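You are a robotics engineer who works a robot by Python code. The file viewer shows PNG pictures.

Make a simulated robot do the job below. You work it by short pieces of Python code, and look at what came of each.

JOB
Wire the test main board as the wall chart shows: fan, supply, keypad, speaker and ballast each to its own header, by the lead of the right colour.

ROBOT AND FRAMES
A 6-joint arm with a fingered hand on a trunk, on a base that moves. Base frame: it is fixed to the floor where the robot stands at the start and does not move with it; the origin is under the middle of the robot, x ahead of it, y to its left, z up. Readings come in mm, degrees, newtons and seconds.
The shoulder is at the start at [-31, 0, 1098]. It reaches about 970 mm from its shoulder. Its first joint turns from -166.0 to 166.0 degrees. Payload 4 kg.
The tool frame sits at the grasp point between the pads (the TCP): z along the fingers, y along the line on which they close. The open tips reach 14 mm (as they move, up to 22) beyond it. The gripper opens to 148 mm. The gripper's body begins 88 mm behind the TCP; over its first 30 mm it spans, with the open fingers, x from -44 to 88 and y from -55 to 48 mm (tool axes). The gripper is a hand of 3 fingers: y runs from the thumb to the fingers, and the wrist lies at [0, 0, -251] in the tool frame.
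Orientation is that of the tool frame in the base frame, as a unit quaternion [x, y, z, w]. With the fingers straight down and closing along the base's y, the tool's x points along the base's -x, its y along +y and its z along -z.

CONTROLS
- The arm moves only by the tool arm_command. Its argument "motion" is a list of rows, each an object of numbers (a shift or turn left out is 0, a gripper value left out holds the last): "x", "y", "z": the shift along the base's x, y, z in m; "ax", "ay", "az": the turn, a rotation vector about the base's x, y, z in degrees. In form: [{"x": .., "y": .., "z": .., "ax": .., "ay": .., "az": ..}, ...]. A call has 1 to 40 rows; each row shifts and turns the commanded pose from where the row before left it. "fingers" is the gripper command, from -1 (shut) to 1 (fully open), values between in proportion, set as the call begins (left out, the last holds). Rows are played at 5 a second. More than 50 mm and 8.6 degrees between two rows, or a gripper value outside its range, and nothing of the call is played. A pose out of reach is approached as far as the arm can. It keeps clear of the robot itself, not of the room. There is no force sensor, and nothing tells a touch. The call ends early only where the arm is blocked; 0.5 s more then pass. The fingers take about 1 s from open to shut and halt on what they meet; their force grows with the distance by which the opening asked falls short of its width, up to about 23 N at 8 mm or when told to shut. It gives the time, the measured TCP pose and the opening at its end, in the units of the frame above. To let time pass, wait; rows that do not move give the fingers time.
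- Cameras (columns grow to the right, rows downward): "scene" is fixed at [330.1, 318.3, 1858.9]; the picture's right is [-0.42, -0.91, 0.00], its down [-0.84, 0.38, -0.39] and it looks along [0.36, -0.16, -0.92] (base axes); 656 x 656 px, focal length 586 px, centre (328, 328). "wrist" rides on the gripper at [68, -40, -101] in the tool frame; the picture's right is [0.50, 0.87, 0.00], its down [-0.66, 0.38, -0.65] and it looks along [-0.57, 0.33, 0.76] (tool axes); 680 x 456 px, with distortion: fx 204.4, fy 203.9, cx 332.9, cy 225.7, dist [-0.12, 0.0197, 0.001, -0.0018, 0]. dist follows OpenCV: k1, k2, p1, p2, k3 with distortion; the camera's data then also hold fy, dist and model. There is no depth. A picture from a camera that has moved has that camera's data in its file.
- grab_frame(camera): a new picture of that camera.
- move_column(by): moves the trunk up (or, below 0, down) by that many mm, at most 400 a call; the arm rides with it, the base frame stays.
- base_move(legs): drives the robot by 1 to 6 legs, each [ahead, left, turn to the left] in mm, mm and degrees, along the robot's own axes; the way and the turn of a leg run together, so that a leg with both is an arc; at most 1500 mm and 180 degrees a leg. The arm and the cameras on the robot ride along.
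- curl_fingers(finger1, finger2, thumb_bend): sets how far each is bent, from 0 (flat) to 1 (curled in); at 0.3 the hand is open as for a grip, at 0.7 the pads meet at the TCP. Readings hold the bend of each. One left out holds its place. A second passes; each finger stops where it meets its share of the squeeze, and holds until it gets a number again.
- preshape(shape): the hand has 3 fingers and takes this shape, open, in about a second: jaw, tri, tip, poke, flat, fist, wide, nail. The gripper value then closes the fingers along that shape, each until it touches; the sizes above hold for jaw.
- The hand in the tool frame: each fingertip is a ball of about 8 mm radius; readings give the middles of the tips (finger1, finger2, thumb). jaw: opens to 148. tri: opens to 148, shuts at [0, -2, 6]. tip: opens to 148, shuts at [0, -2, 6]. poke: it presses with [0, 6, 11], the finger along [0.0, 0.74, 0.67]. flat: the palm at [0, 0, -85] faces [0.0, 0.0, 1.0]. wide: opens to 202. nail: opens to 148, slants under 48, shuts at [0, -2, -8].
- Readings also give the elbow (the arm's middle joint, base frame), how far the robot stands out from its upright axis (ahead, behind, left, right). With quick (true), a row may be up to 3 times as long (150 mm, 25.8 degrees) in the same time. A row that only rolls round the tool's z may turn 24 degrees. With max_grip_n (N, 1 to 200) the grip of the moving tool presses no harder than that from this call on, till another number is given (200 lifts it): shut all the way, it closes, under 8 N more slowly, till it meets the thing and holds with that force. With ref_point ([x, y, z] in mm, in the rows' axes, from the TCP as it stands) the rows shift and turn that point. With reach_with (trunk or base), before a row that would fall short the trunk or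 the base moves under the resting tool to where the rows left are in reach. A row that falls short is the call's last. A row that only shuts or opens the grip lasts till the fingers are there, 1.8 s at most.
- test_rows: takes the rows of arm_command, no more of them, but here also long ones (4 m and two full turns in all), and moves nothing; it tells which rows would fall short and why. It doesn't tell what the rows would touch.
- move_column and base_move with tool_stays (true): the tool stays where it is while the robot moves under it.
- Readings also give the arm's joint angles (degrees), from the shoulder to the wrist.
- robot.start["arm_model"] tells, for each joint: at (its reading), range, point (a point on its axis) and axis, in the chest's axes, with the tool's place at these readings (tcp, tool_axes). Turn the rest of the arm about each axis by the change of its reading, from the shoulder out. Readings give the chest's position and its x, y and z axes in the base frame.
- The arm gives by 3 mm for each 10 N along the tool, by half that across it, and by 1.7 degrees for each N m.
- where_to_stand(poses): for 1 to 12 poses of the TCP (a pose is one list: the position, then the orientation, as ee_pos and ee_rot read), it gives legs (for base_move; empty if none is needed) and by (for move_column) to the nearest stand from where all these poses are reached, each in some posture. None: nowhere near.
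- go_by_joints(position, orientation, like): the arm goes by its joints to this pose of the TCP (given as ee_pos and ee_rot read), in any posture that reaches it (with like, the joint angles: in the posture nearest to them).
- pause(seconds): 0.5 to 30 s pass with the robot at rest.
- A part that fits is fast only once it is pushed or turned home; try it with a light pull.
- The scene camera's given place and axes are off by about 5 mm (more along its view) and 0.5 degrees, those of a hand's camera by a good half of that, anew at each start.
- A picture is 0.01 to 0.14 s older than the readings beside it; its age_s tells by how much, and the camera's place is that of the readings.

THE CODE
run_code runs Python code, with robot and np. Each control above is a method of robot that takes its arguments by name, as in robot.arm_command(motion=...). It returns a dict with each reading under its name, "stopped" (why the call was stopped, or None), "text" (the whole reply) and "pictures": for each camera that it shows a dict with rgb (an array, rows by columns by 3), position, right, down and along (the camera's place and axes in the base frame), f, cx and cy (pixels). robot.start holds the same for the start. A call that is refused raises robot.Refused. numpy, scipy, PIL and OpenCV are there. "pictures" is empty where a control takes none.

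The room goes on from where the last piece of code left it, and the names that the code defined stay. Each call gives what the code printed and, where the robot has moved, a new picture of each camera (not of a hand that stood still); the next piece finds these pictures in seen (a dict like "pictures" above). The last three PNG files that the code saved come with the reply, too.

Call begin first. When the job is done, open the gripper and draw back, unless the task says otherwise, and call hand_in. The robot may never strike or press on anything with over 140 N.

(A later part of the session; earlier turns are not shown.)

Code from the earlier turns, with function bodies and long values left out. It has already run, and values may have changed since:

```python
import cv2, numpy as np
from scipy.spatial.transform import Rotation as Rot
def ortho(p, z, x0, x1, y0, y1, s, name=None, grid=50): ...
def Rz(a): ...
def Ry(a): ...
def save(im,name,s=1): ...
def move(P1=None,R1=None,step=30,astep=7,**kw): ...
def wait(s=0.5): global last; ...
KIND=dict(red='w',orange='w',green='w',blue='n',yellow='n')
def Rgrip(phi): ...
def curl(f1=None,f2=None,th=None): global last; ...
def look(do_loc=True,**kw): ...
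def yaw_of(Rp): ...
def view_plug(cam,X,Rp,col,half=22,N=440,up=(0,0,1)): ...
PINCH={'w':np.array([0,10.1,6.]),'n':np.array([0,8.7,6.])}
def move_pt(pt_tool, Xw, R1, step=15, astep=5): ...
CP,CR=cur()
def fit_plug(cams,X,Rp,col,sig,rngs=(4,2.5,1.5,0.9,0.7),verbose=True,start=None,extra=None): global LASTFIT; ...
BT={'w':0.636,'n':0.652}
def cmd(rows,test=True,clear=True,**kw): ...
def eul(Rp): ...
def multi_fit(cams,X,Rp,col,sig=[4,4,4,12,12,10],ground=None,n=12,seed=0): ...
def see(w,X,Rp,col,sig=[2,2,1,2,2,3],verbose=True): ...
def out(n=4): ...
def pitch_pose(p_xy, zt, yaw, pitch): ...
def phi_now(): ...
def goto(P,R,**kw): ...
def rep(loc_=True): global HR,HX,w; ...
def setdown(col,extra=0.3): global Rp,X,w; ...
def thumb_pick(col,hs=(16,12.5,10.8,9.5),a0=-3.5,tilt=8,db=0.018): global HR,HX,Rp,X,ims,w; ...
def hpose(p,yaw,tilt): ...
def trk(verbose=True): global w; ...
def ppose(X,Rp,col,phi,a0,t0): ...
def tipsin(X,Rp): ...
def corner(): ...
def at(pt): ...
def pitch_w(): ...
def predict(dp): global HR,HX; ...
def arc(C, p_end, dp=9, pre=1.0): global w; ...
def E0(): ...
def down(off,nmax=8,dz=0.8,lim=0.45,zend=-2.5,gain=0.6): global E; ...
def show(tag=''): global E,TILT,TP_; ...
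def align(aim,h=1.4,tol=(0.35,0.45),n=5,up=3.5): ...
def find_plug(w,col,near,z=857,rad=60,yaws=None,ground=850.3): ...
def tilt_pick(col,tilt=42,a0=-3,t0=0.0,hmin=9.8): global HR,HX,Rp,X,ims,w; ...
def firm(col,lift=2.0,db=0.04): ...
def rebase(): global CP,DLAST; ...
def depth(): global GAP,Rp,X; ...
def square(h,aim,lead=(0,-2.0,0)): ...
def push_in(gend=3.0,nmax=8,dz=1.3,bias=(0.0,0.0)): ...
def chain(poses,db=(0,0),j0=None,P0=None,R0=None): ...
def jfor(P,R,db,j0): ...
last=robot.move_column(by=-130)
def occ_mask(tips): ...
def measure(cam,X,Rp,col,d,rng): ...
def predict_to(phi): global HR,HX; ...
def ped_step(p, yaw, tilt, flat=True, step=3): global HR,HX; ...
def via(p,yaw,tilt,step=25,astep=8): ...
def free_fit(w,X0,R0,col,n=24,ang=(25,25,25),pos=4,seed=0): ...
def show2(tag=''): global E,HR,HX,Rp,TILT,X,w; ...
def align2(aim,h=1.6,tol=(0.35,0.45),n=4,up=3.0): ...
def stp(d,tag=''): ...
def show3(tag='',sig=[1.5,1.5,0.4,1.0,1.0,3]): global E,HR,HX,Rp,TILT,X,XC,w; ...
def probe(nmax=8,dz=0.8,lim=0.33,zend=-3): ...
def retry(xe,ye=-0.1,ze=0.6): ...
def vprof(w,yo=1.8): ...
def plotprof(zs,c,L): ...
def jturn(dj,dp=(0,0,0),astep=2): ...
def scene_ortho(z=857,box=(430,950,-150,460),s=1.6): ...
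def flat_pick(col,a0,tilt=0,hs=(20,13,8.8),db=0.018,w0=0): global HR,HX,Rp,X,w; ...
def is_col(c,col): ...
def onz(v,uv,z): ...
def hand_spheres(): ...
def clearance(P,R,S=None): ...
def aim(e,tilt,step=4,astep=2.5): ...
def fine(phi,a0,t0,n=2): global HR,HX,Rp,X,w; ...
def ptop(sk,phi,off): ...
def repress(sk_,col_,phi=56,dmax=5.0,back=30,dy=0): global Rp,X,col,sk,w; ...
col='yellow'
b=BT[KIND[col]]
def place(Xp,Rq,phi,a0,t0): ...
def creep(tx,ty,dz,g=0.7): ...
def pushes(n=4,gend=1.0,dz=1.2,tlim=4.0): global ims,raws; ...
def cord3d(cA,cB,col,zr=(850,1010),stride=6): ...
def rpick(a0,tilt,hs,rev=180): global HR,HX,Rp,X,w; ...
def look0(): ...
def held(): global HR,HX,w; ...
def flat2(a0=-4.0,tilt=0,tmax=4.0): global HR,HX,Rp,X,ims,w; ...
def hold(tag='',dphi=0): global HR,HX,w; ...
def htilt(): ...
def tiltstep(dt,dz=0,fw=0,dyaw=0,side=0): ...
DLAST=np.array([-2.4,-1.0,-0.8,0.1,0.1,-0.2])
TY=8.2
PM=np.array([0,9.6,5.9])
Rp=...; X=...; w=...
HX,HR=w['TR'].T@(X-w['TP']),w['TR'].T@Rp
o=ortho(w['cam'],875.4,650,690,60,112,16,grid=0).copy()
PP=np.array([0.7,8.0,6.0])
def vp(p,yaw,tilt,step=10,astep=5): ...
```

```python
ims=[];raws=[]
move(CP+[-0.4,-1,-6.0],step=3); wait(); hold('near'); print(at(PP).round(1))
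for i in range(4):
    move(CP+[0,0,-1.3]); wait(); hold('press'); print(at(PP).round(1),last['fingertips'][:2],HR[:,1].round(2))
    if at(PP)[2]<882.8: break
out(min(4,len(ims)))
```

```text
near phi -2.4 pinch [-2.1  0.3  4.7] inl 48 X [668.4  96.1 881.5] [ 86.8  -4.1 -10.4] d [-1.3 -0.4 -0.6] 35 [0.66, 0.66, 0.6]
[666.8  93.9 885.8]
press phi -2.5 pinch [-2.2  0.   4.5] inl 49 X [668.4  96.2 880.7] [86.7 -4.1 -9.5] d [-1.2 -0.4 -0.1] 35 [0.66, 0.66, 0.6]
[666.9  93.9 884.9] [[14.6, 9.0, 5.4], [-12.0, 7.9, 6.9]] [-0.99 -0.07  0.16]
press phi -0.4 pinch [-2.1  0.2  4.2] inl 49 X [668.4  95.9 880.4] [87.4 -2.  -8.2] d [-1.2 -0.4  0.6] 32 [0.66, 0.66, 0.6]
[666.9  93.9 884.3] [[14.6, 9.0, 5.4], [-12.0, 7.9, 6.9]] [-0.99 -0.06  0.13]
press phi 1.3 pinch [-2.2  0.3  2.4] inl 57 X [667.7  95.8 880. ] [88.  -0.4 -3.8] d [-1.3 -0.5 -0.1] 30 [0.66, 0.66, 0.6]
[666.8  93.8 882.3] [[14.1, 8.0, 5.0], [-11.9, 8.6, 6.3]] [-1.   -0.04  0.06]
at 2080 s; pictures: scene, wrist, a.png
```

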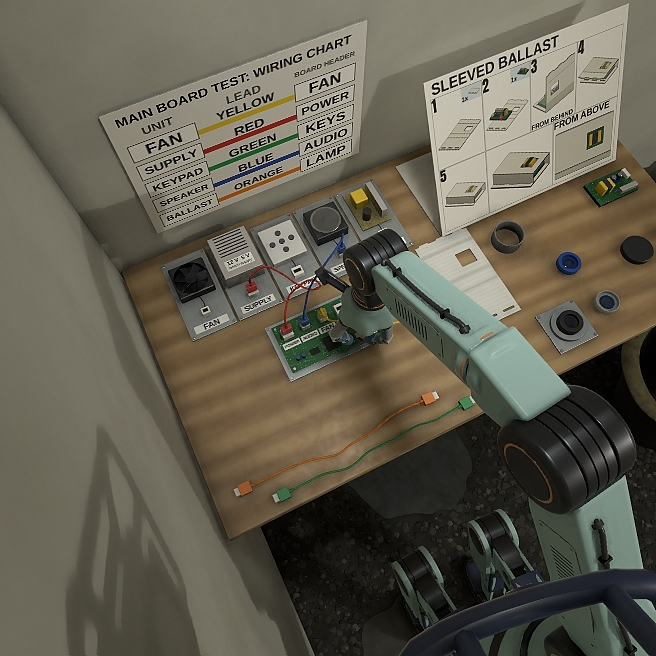

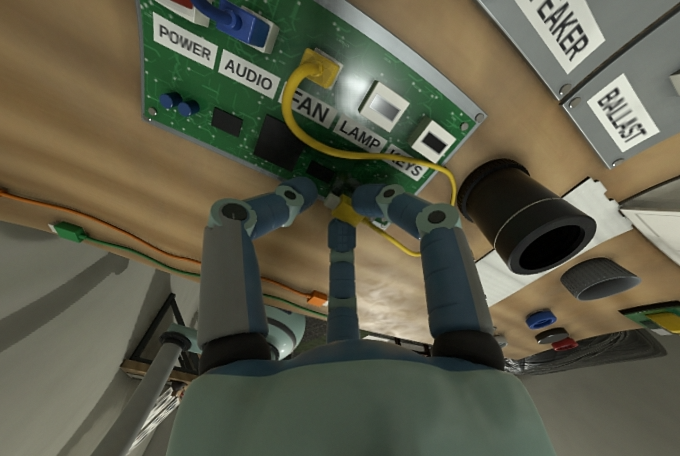

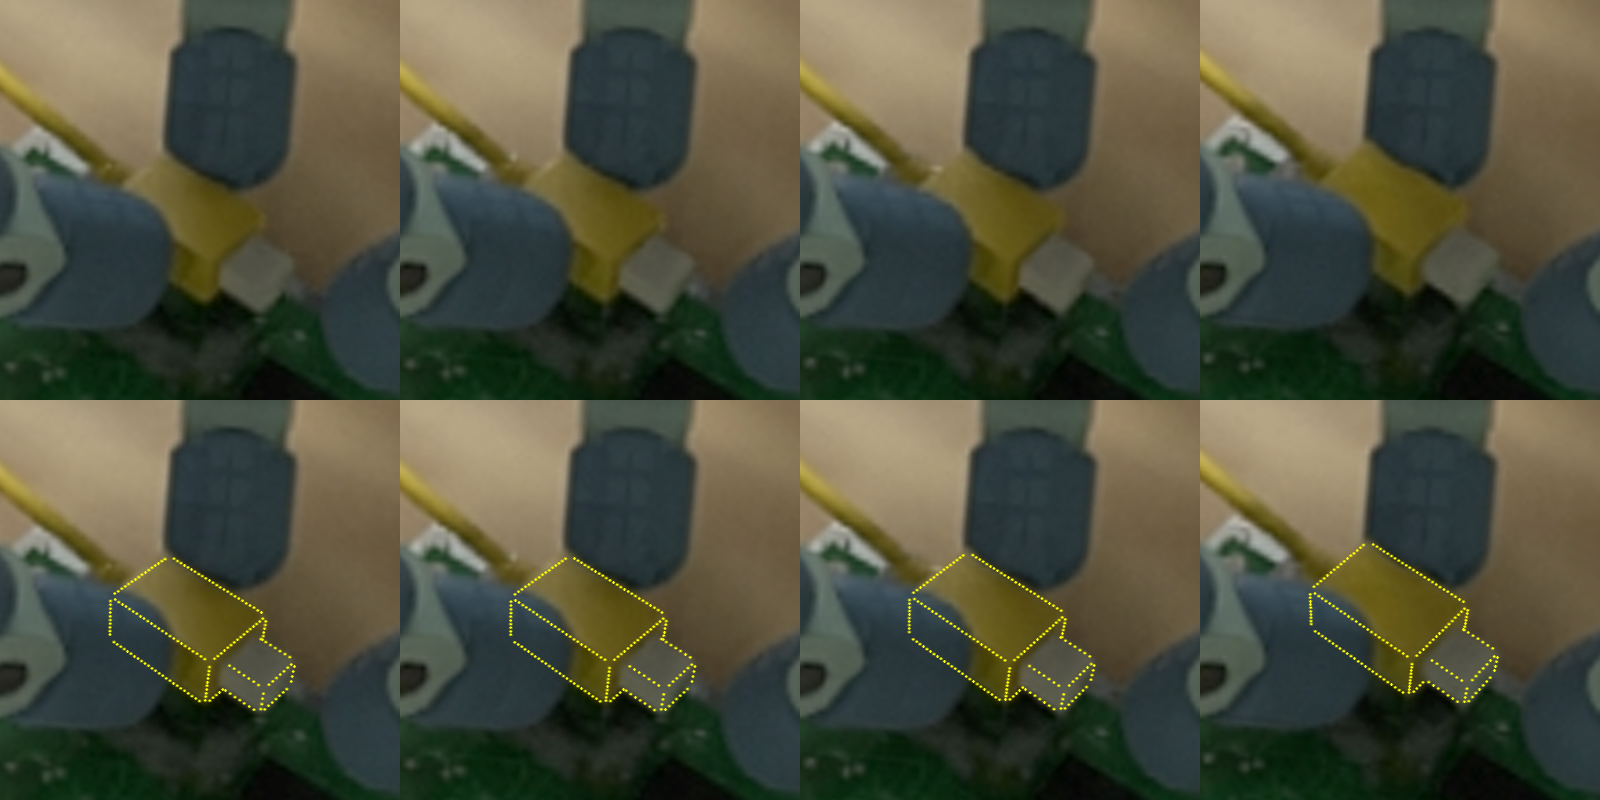

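```python
ims=[];raws=[]
move(CP+[0,0,8],step=4); vp((666.5,100,893),91,28,astep=4); wait(); hold('air')
def backedge(): return at(HX+HR@[-9.97,0,-4.8])
print(backedge().round(1),at(PP).round(1),clearance(CP,CR)['tube'])
move(CP+np.array([666.6,98.2,876.6])-backedge(),step=2); wait(); hold('near'); print(backedge().round(1),at(PP).round(1))
out(2)
```

```text
air phi 3.0 pinch [-2.2  0.1  2.7] inl 37 X [667.4 101.9 891.3] [ 88.2 -24.9  -4.7] d [-1.2 -1.5 -0.3] 43 [0.66, 0.66, 0.6]
[667.6  94.9 882.8] [666.7  99.  892.9] 32.45119689128098
near phi 5.0 pinch [-2.2  0.3  3. ] inl 41 X [666.7 105.6 884.5] [ 88.2 -22.9  -6. ] d [-1.2 -1.1 -0.5] 41 [0.66, 0.66, 0.6]
[666.9  98.3 876.2] [665.6 102.7 886.4]
at 2084 s; pictures: scene, wrist, a.png
```

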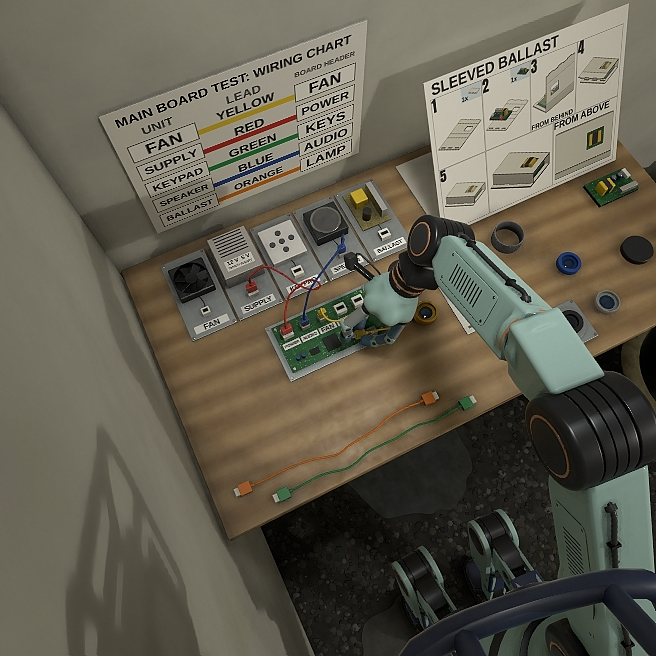

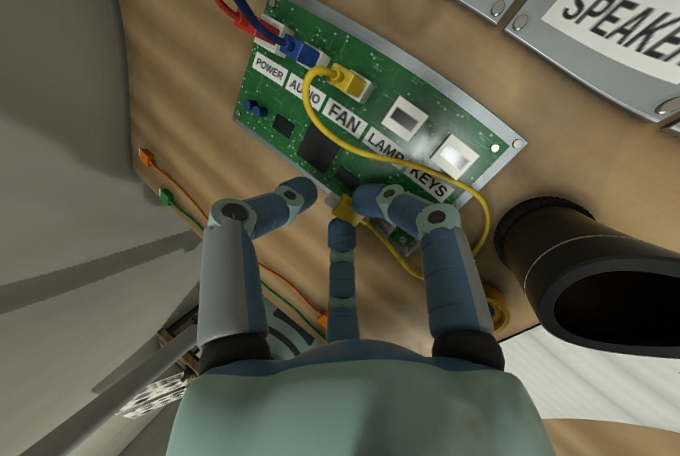

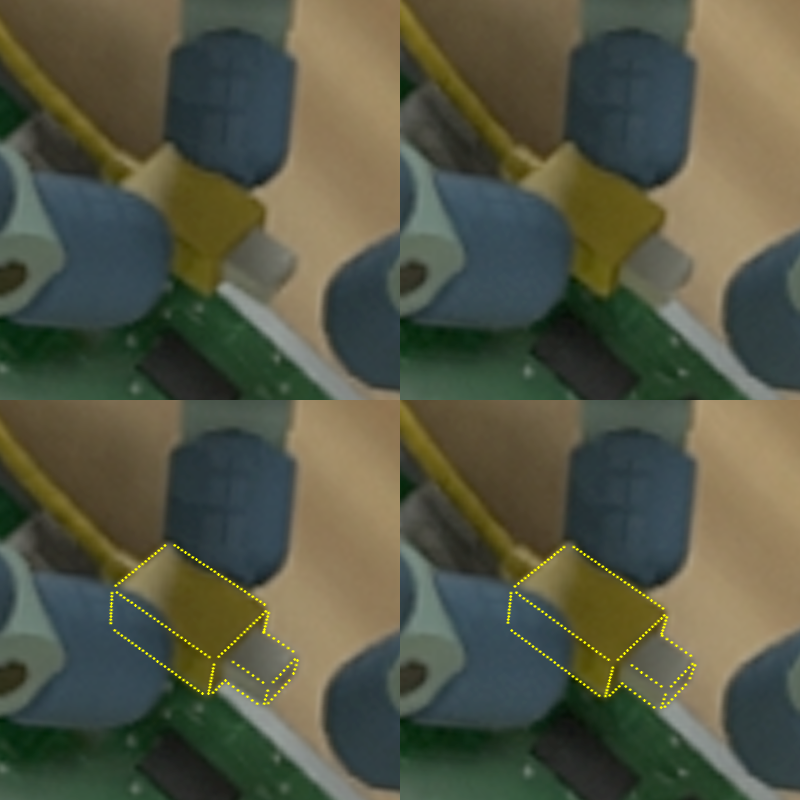

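```python
ims=[];raws=[]; OFF=w['d'][:3].copy()
def pto(y,z,x=666.2): move(np.array([x,y,z])-OFF-CR@PP,step=1.5); wait()
for y,z in ((103.0,884.4),(104.6,882.9),(106.1,881.5)):
    pto(y,z); hold('roll',10); print('    back',backedge().round(1),'pp',at(PP).round(1),last['fingertips'][:2],HR[:,1].round(2))
out(3)
```

```text
roll phi 14.8 pinch [-2.9  0.5  1.7] inl 45 X [668.1 106.2 883.4] [ 89.2 -13.1  -6.1] d [-0.6 -0.9 -0.6] 41 [0.66, 0.66, 0.6]
    back [668.5  97.5 876.5] pp [666.8 103.2 884.4] [[14.4, 7.5, 5.1], [-12.0, 7.9, 7.4]] [-0.99  0.    0.11]
roll phi 23.9 pinch [-2.4  0.7  1.3] inl 67 X [668.1 107.4 881.7] [86.  -3.9 -3.5] d [-0.8 -0.4 -0.6] 40 [0.66, 0.66, 0.6]
    back [667.7  97.8 876.2] pp [666.6 105.2 882.8] [[14.4, 7.5, 5.1], [-12.0, 7.9, 7.4]] [-0.99 -0.05  0.09]
roll phi 26.4 pinch [-2.   0.4  1.7] inl 52 X [667.2 108.3 880.4] [85.8 -1.5 -2.7] d [-1.3 -0.7  0. ] 38 [0.66, 0.66, 0.6]
    back [666.7  98.5 875.4] pp [666.1 106.5 882.1] [[14.4, 7.5, 5.1], [-12.1, 7.9, 6.8]] [-1.   -0.06  0.08]
at 2088 s; pictures: scene, wrist, a.png
```

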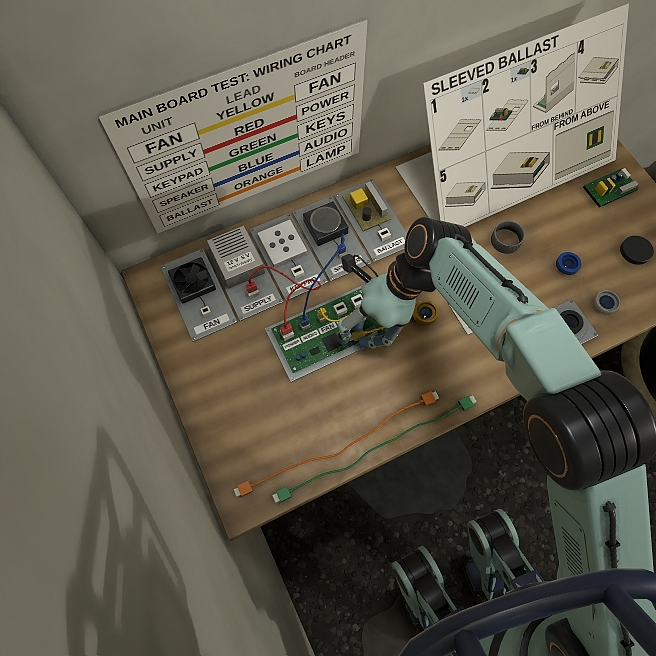

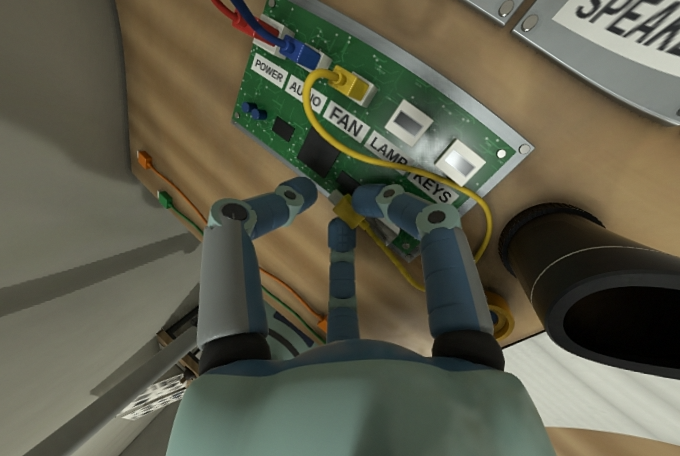

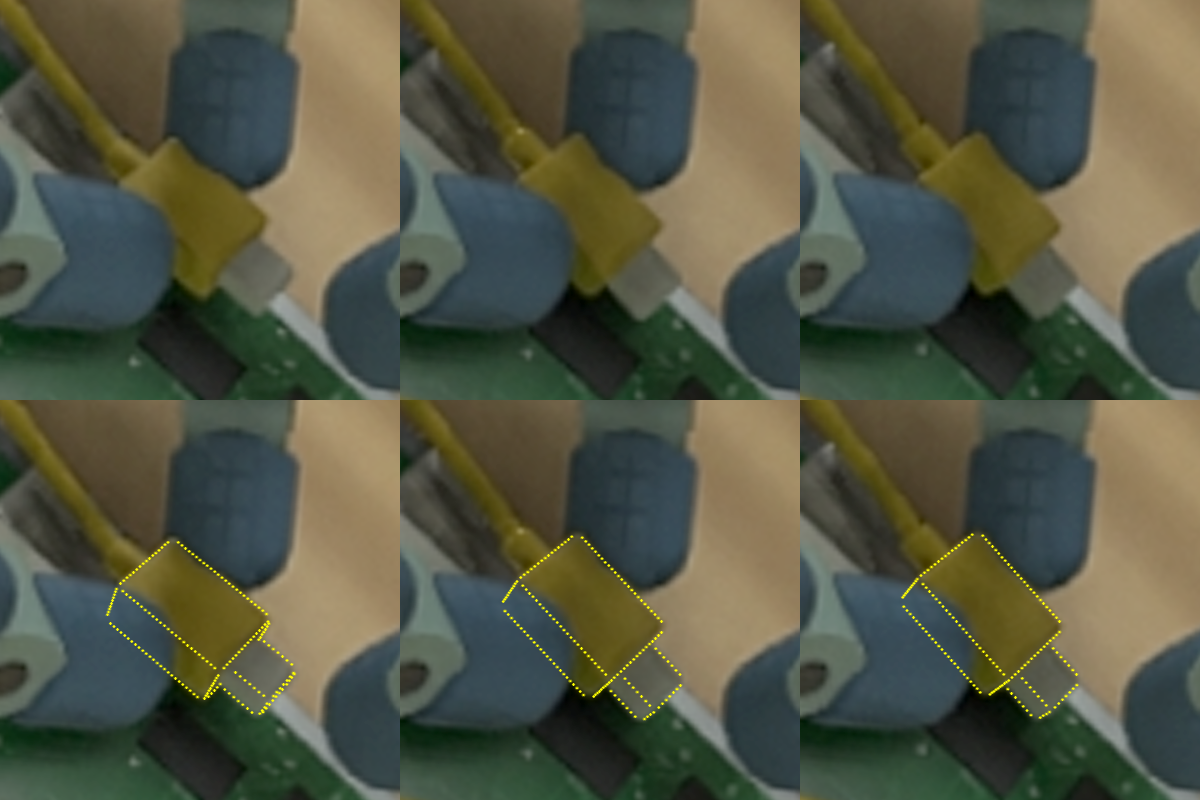

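```python
ims=[];raws=[]
for y,z in ((106.8,879.9),(107.4,878.5),(107.8,877.2)):
    pto(y,z); hold('roll',10); print('    back',backedge().round(1),'pp',at(PP).round(1),last['fingertips'][:2],HR[:,1].round(2))
    if phi_now()>57 or LASTFIT['inl']<25: break
out(3)
```

```text
roll phi 27.3 pinch [ 0.7 -0.6 -3.8] inl 69 X [668.  106.6 884. ] [79.3 -0.6 -3.6] d [-0.9 -0.6 -0.2] 36 [0.65, 0.67, 0.6]
    back [666.4  96.8 879.1] pp [666.5 107.3 880.2] [[15.9, 9.1, 5.6], [-9.7, 7.6, 6.2]] [-0.98 -0.15  0.14]
roll phi 18.5 pinch [-1.4  0.9 -5. ] inl 84 X [662.  108.3 883.7] [84.4 -9.4 -5. ] d [-1.2 -0.4 -0.5] 35 [0.69, 0.65, 0.6]
    back [661.5  99.3 877.3] pp [666.3 108.1 878.5] [[8.7, 5.7, 5.6], [-16.8, 8.2, 4.0]] [-0.99 -0.07  0.13]
roll phi 22.5 pinch [-1.1  0.5 -4.7] inl 73 X [661.9 109.2 882.4] [84.5 -5.5 -4.8] d [-0.8 -0.  -0.1] 35 [0.69, 0.65, 0.6]
    back [661.4  99.7 876.7] pp [666.6 108.9 877.7] [[8.7, 5.7, 5.6], [-17.1, 6.9, 4.8]] [-0.99 -0.06  0.12]
at 2092 s; pictures: scene, wrist, a.png
```

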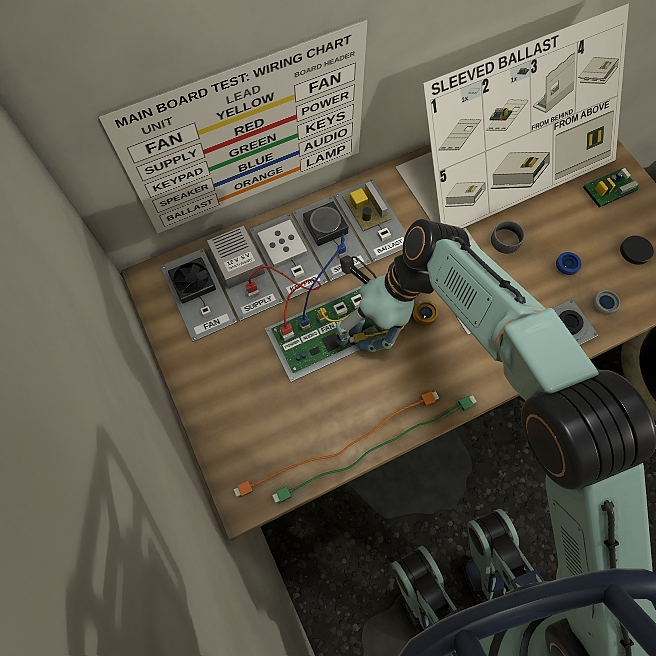

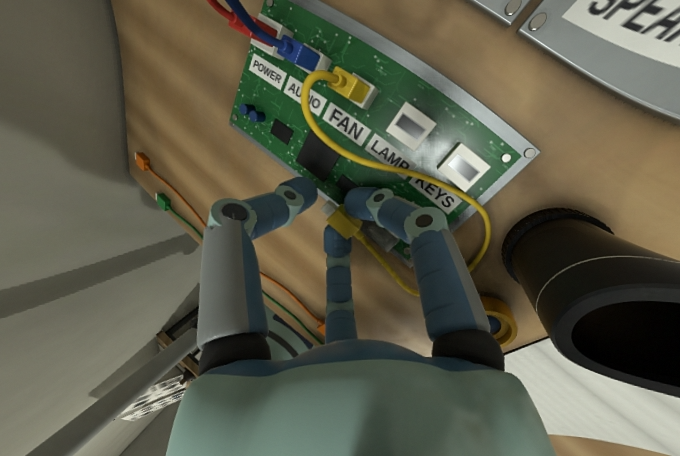

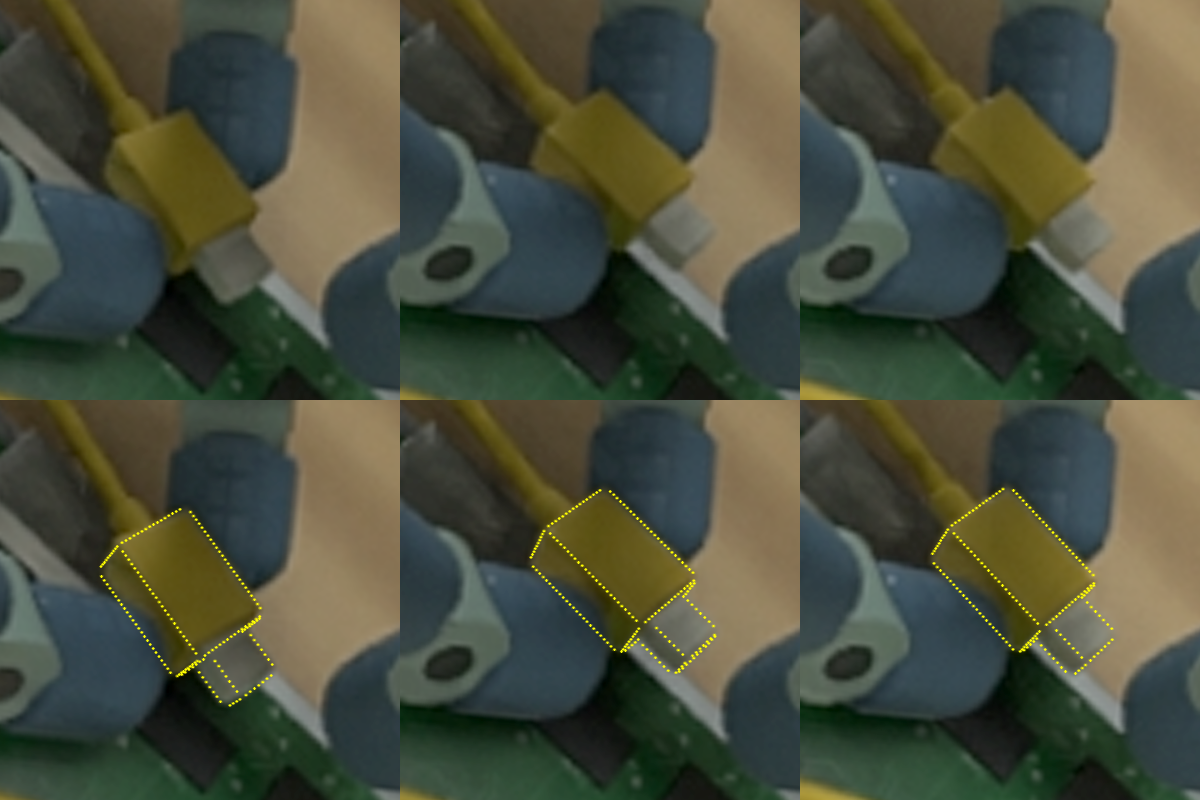

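```python
ims=[];raws=[]
move(CP+[-3,3,12],step=4); vp((640,115,890),82,28,step=6,astep=3); vp((614,120,875),68,28,step=6,astep=3); wait(); hold('carry')
vp((613,119,862.5),67,28,step=3); wait(); hold('low'); print(at(PP).round(1))
curl(b-0.02,b-0.02,0.6); wait(); move(CP+[0,0,5]); wait(); w=look(verbose=False)
X,Rp=find_plug(w,col,(610,122),rad=35,yaws=[40,65,90],ground=851.4); save(view_plug(w['cam'],X,Rp,col,30,440),'b.png'); out(2)
```

```text
carry phi 13.5 pinch [-1.2  0.1 -4. ] inl 55 X [609.3 120.2 880. ] [ 62.6 -14.3  -2.5] d [-1.  -1.6  0.8] 53 [0.69, 0.65, 0.6]
low phi 13.3 pinch [-1.2 -0.  -3.8] inl 61 X [607.9 120.8 865.1] [ 61.5 -14.4  -2.1] d [-1.5 -1.8 -0.6] 50 [0.69, 0.65, 0.6]
[612.5 118.8 861.1]
off by [-1.3 -3.9 -0.1 -0.5 -0.3 -0.2]
multi [604.2 121.6 856.5] [65.6 -2.4 -0.4] (40, 52) lowest 851.2
at 2101 s; pictures: scene, wrist, b.png, a.png
```

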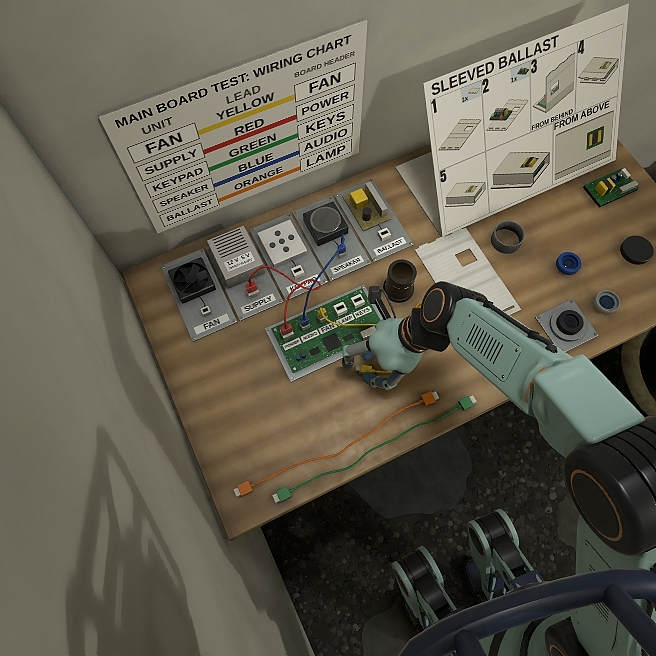

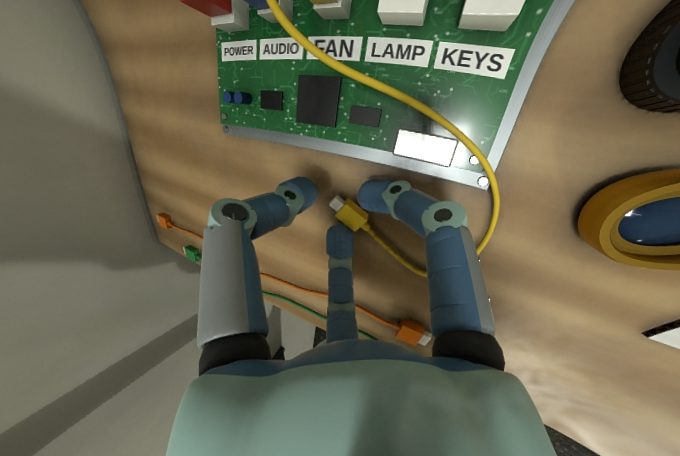

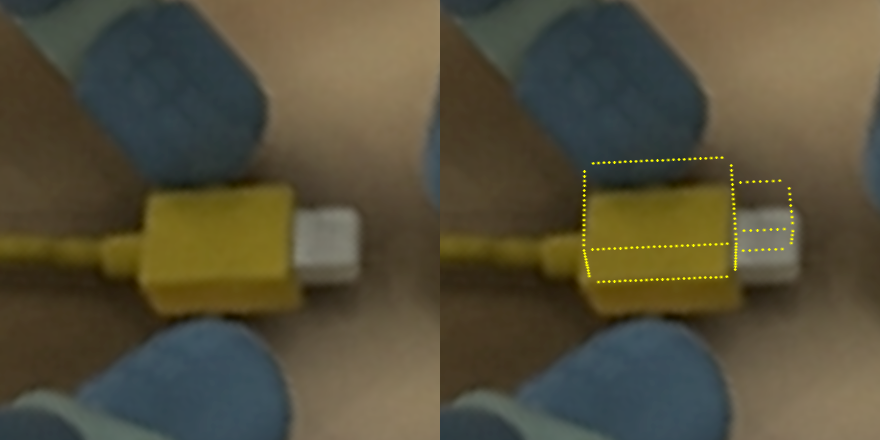

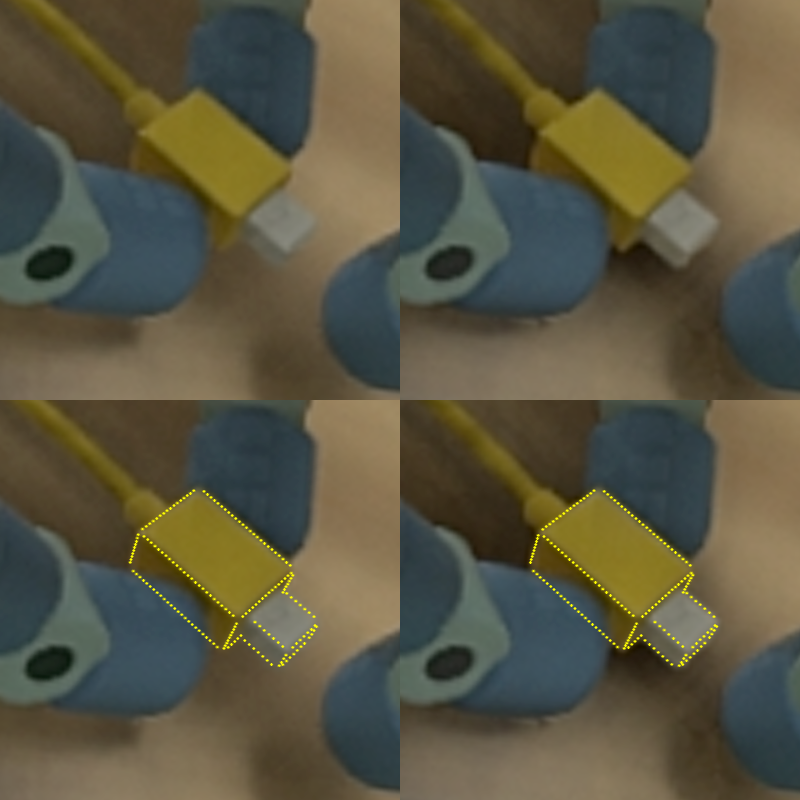

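```python
ims=[];raws=[]
def pick3(a0=-3.2,tilt=3,zt=860.6,close=0.012):
    global X,Rp,w,HX,HR,PM
    b=BT[KIND[col]]; PM=np.array([0,PINCH[KIND[col]][1]+0.9,5.9]); Yh=Rz(yaw_of(Rp))@Rgrip(tilt).T
    curl(b-0.014,b-0.014,0.6)
    p=X+Rp@[a0,0,3.5]; p[2]=zt+7; move_pt(PM,p-DLAST[:3],Yh,step=5,astep=4); wait(); w=look(verbose=False); X,Rp=multi_fit(w['cam'],X,Rp,col,sig=[3,3,1.5,3,6,4],n=8)
    for i in range(4):
        p=X+Rp@[a0,0,3.5]; p[2]=zt; e=p-at(PM)
        if i and abs(e[2])<0.35 and np.abs(e[:2]).max()<0.9: break
        if i==0: e[2]+=1.2
        move(CP+e*(1 if i==0 else 0.8),step=2); wait(); w=look(verbose=False); X,Rp=see(w,X,Rp,col); print('  ',((at(PM)-X)@Rp).round(1),at(PM).round(1),w['d'].round(1),w['nf'])
    HX,HR=w['TR'].T@(X-w['TP']),w['TR'].T@Rp
    save(view_plug(w['cam'],X,Rp,col,30,440),'b.png')
X,Rp=multi_fit(w['cam'],np.array([608.5,119.5,856.5]),Rz(64)@Ry(-2),col,sig=[2,2,1.5,3,6,4],n=10)
pick3()
```

```text
multi [609.2 119.7 857.5] [62.7 -9.1 -0.5] (48, 55) lowest 851.1
multi [609.7 120.2 857.8] [ 60.5 -12.7  -0.9] (50, 51) lowest 850.8
  see [609.7 120.2 857.9] [ 59.8 -13.   -0.6] 53 57
   [-2.7  0.4  6.1] [607.3 117.  863.3] [-2.3 -0.3  0.2 -0.4 -0.3 -0.3] 38
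  see [609.9 120.2 858. ] [ 60.2 -13.   -0.1] 48 49
   [-3.3 -0.3  3.5] [608.2 116.6 860.7] [-1.8 -0.6 -0.3 -0.4 -0.3 -0.3] 39
at 2106 s; pictures: scene, wrist, b.png
```

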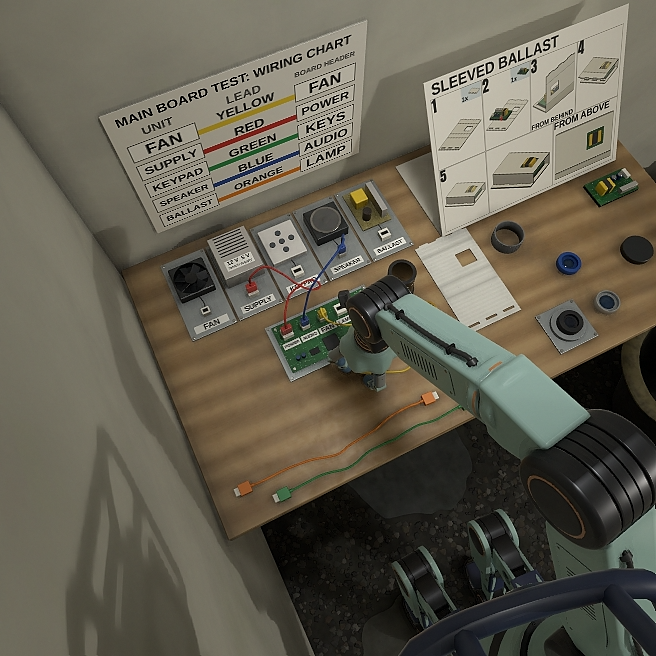

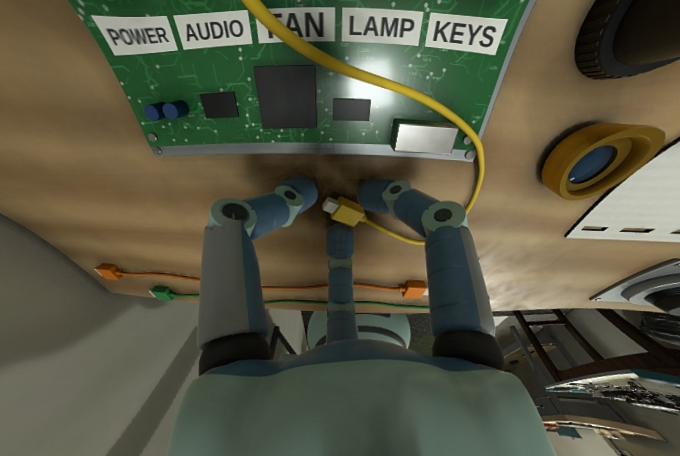

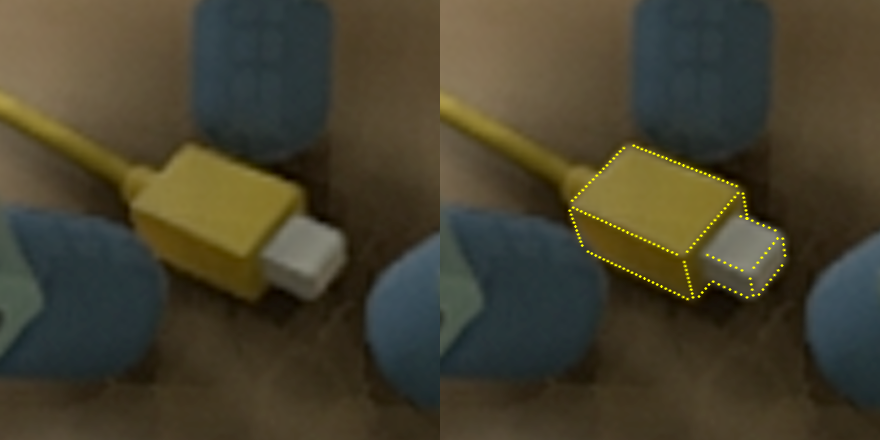

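```python
ims=[];raws=[]
curl(b+0.012,b+0.012,0.6); wait(); hold('closed'); print(last['fingertips'][:2],HR[:,1].round(2))
move(CP+[0,0,8],step=3); wait(); hold('up'); print(last['fingertips'][:2],HR[:,1].round(2))
ok=abs(((np.array([0,TY,5.9])-HX)@HR)[2])<5 and LASTFIT['inl']>25 and abs(HR[1,1])<0.12
if ok:
    vp((618,115,895),80,5,step=8); vp((645,108,895),115,12,step=8); vp((657,105,893),137,20,step=8); wait(); hold('corner'); print(backedge().round(1),at(PP).round(1),HR[:,1].round(2),last['chest position'])
out(3)
```

```text
closed phi -9.8 pinch [-1.7  0.6  3.5] inl 47 X [610.8 119.6 857.7] [ 62.5 -12.6  -3.3] d [-1.8 -0.6 -0.3] 39 [0.66, 0.66, 0.6]
[[13.5, 8.4, 5.3], [-13.4, 9.2, 5.4]] [-1.   -0.01  0.05]
up phi -9.2 pinch [-1.4  0.4  3.8] inl 56 X [611.4 119.1 865. ] [ 63.3 -12.   -5.5] d [-0.9 -1.  -0.7] 41 [0.66, 0.66, 0.6]
[[13.5, 8.4, 5.3], [-13.4, 9.2, 5.4]] [-1.   -0.    0.09]
corner phi -10.4 pinch [-1.   0.1  3.8] inl 56 X [652.9 107.7 890. ] [133.  -30.3  -3.8] d [-3.2 -0.1 -1. ] 35 [0.66, 0.66, 0.6]
[657.4 103.3 880.9] [654.7 105.9 892.8] [-0.99 -0.07  0.08] [55.9, 23.1, 974.9]
at 2115 s; pictures: scene, wrist, a.png
```

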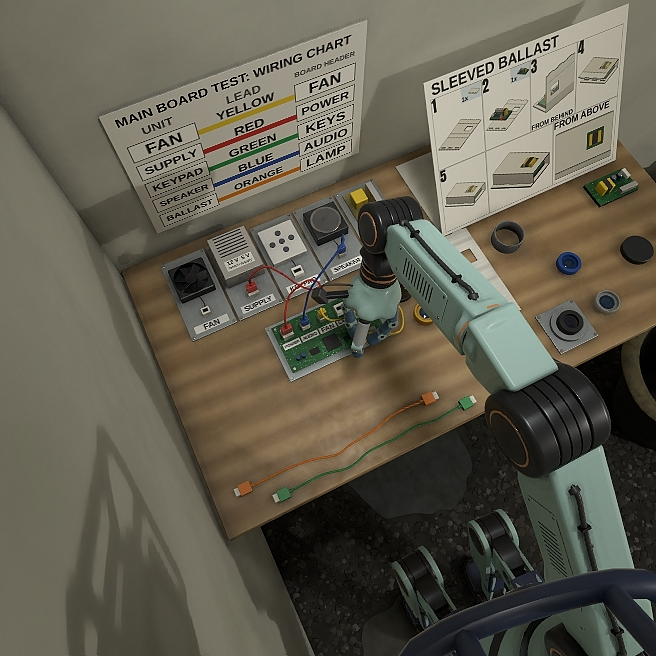

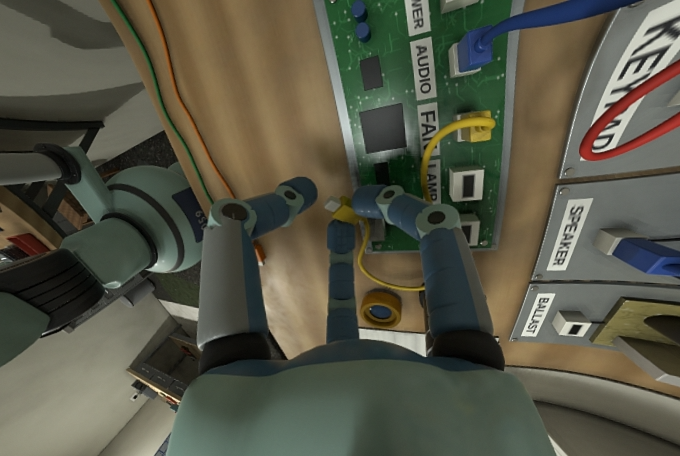

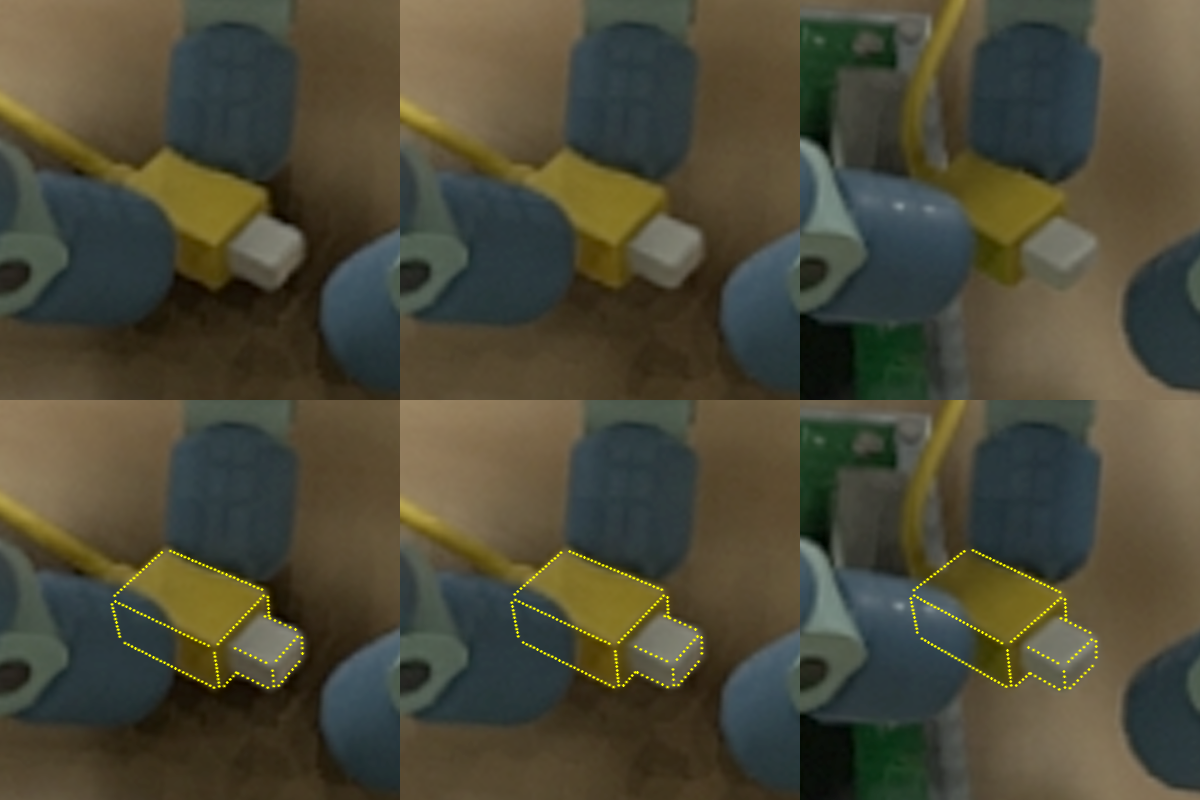

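```python
ims=[];raws=[]
TIP=np.array([660.2,101.5,875.2]); UD=np.array([np.cos(np.radians(136)),np.sin(np.radians(136)),0])
def pitch(): return eul(w['TR']@HR)[1]
def info(): 
    be=backedge()-TIP; pp=at(PP)-TIP; sd=np.cross([0,0,1],UD)
    print('    back u %.1f s %.1f z %.1f'%(be@UD,be@sd,be[2]),'pp u %.1f s %.1f z %.1f'%(pp@UD,pp@sd,pp[2]),last['fingertips'][:2],HR[:,1].round(2),last['chest position'][2])
def land(tilt,inset=3.0,yaw=138):
    p=at(PP); p[2]=max(p[2],891); vp(p,yaw,tilt,step=4,astep=3); wait(); hold('air'); info()
    move(CP+TIP-UD*inset+[0,0,1.6]-backedge(),step=2); wait(); hold('near'); info()
def rollby(dth,pre=0.3):
    be=backedge(); th=pitch()
    C=np.r_[be[:2],TIP[2]] if th+dth/2<0 else TIP+np.cross([0,0,1],UD)*((be-TIP)@np.cross([0,0,1],UD))
    r=at(PP)-(be if th+dth/2<0 else C); Q=Rot.from_rotvec(np.cross([0,0,1],UD)*dth,degrees=True).as_matrix()
    mv=Q@r-r+[0,0,-pre]; move(CP+mv,step=1.5); wait(); hold('roll',dth); info()
PP=np.array([0,8.2,5.9]); land(14)
move(CP+[0,0,-(backedge()[2]-TIP[2])-0.5],step=1.2); wait(); hold('touch',4); info()
rollby(10)
out(4)
```

```text
air phi -14.1 pinch [-1.2  0.1  4.1] inl 55 X [653.3 108.  890.5] [132.6 -27.9  -4.8] d [-2.8  0.1 -0.2] 31 [0.66, 0.66, 0.6]
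    back u 2.9 s 0.1 z 6.4 pp u 6.6 s 0.9 z 18.3 [[13.5, 8.9, 4.7], [-13.2, 7.6, 5.6]] [-0.99 -0.11  0.1 ] 974.9
near phi -10.6 pinch [-1.4  0.1  3.7] inl 48 X [657.5 103.8 885.5] [131.9 -24.5  -4.3] d [-3.   0.1 -0.7] 30 [0.66, 0.66, 0.6]
    back u -3.6 s 0.3 z 1.8 pp u 0.8 s 0.9 z 13.1 [[13.5, 8.9, 4.7], [-13.2, 7.6, 5.6]] [-0.99 -0.12  0.09] 974.9
touch phi -7.1 pinch [-1.8  0.1  3.3] inl 56 X [658.1 103.4 883.7] [132.9 -21.   -3.4] d [-2.2 -0.3 -0.5] 29 [0.66, 0.66, 0.6]
    back u -4.8 s 0.2 z 0.5 pp u 0.0 s 0.7 z 11.0 [[13.5, 8.9, 4.7], [-13.2, 7.6, 5.6]] [-0.99 -0.09  0.07] 974.9
roll phi -3.2 pinch [-2.1  0.3  2.5] inl 55 X [657.6 104.8 883.4] [130.2 -17.1  -1.8] d [-1.8 -0.2 -0.2] 28 [0.66, 0.66, 0.6]
    back u -4.0 s 0.1 z 0.7 pp u 1.5 s 0.3 z 9.9 [[13.5, 8.9, 4.7], [-13.2, 7.6, 5.6]] [-0.99 -0.13  0.06] 974.9
at 2121 s; pictures: scene, wrist, a.png
```

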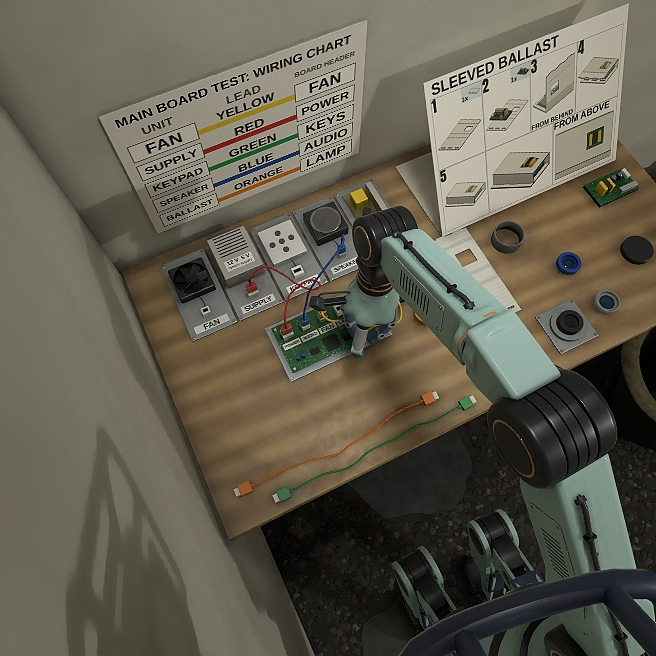

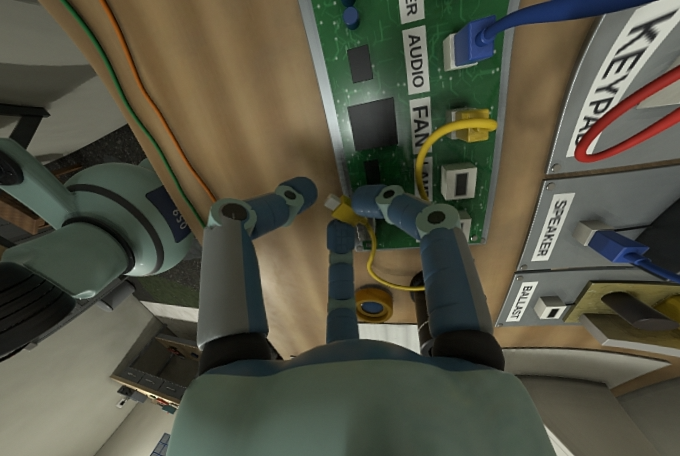

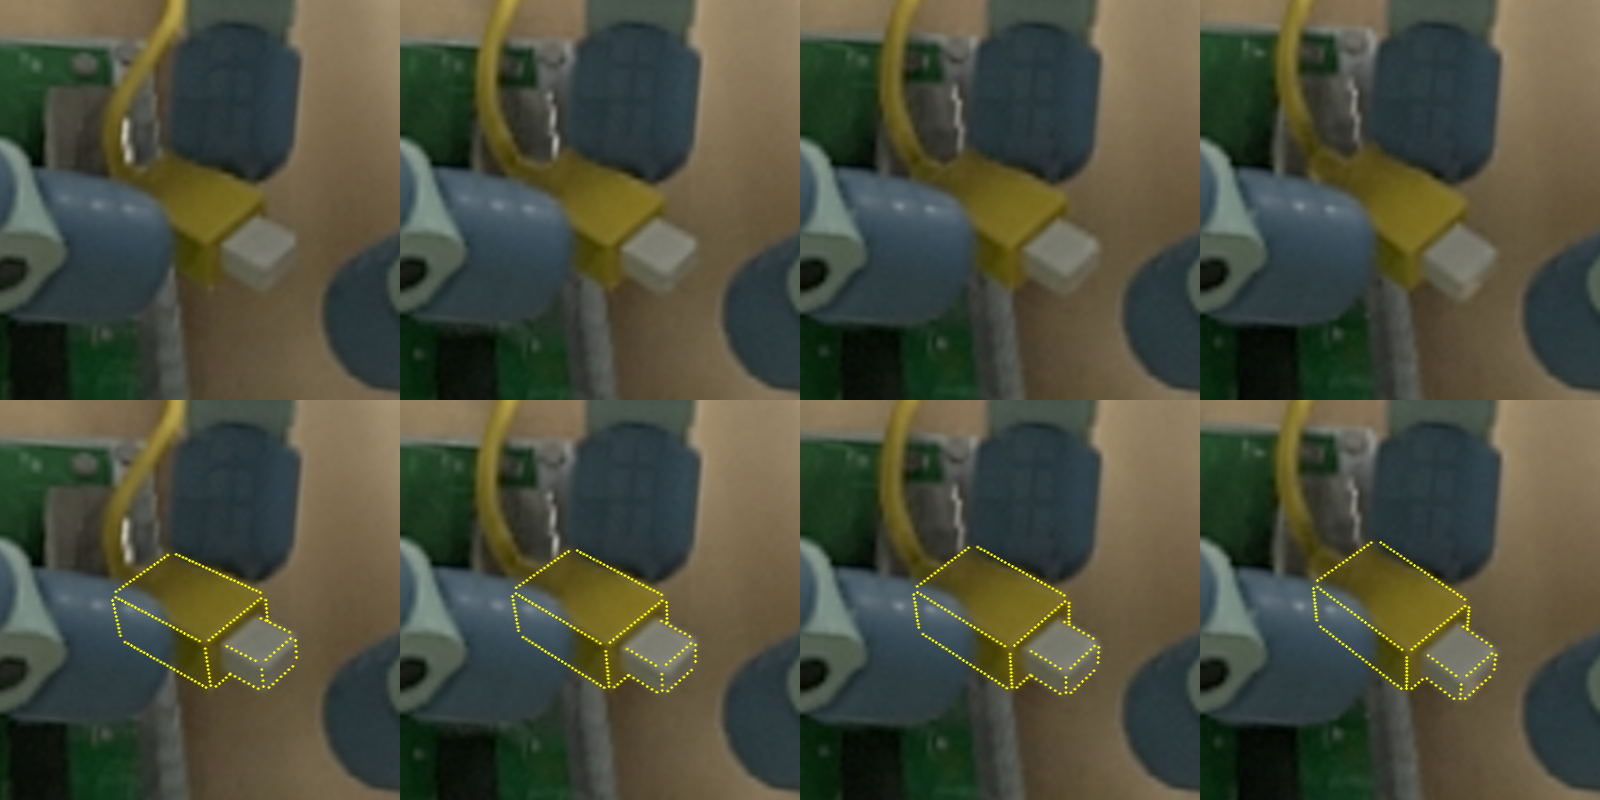

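```python
ims=[];raws=[]
def arcmove(th1,lift=0.2):
    th=pitch(); pin=(PP-HX)@HR; L=pin[0]+9.97; H=pin[2]+4.8; ins=-(backedge()-TIP)@UD
    def pos(t):
        c,s=np.cos(np.radians(t)),np.sin(np.radians(t))
        return np.array([L*c+H*s,-L*s+H*c]) if t<=0 else np.array([ins+(L-ins)*c+H*s,-(L-ins)*s+H*c])
    if th>0: ins=9.97+((TIP-at(HX))@(w['TR']@HR))[0]
    ts=np.linspace(th,th1,max(2,int(abs(th1-th)/7)+2)); rows=[]
    for i in range(1,len(ts)):
        d=pos(ts[i])-pos(ts[i-1]); v=(UD*d[0]+[0,0,d[1]+lift/(len(ts)-1)])/1000; rows.append(dict(x=v[0],y=v[1],z=v[2]))
    print('   inset %.1f'%ins,'move',(pos(th1)-pos(th)).round(1)); cmd(rows); wait(); hold('arc',th1-th); info()
arcmove(0); 
if ((PP-HX)@HR)[2]>0.8: arcmove(15)
out(2)
```

```text
inset 4.0 move [ 2.5 -2. ]
arc phi 7.5 pinch [-1.5  0.6  2.2] inl 54 X [656.1 106.  881.4] [130.7  -6.4  -3.6] d [-2.3 -0.1 -0.2] 31 [0.66, 0.66, 0.6]
    back u -3.3 s 0.1 z 0.3 pp u 4.4 s 0.6 z 8.2 [[13.5, 8.9, 4.7], [-13.2, 7.6, 5.6]] [-0.99 -0.11  0.09] 974.9
   inset 3.3 move [ 2.5 -2.5]
arc phi 15.4 pinch [-1.2  0.5  1.7] inl 59 X [654.6 107.  879.9] [129.1   1.4  -6.8] d [-2.5 -0.4  0.3] 30 [0.66, 0.66, 0.6]
    back u -2.2 s 0.6 z 0.2 pp u 6.9 s 1.0 z 6.4 [[13.5, 8.7, 4.3], [-13.2, 7.6, 5.6]] [-0.98 -0.12  0.15] 974.9
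at 2124 s; pictures: scene, wrist, a.png
```

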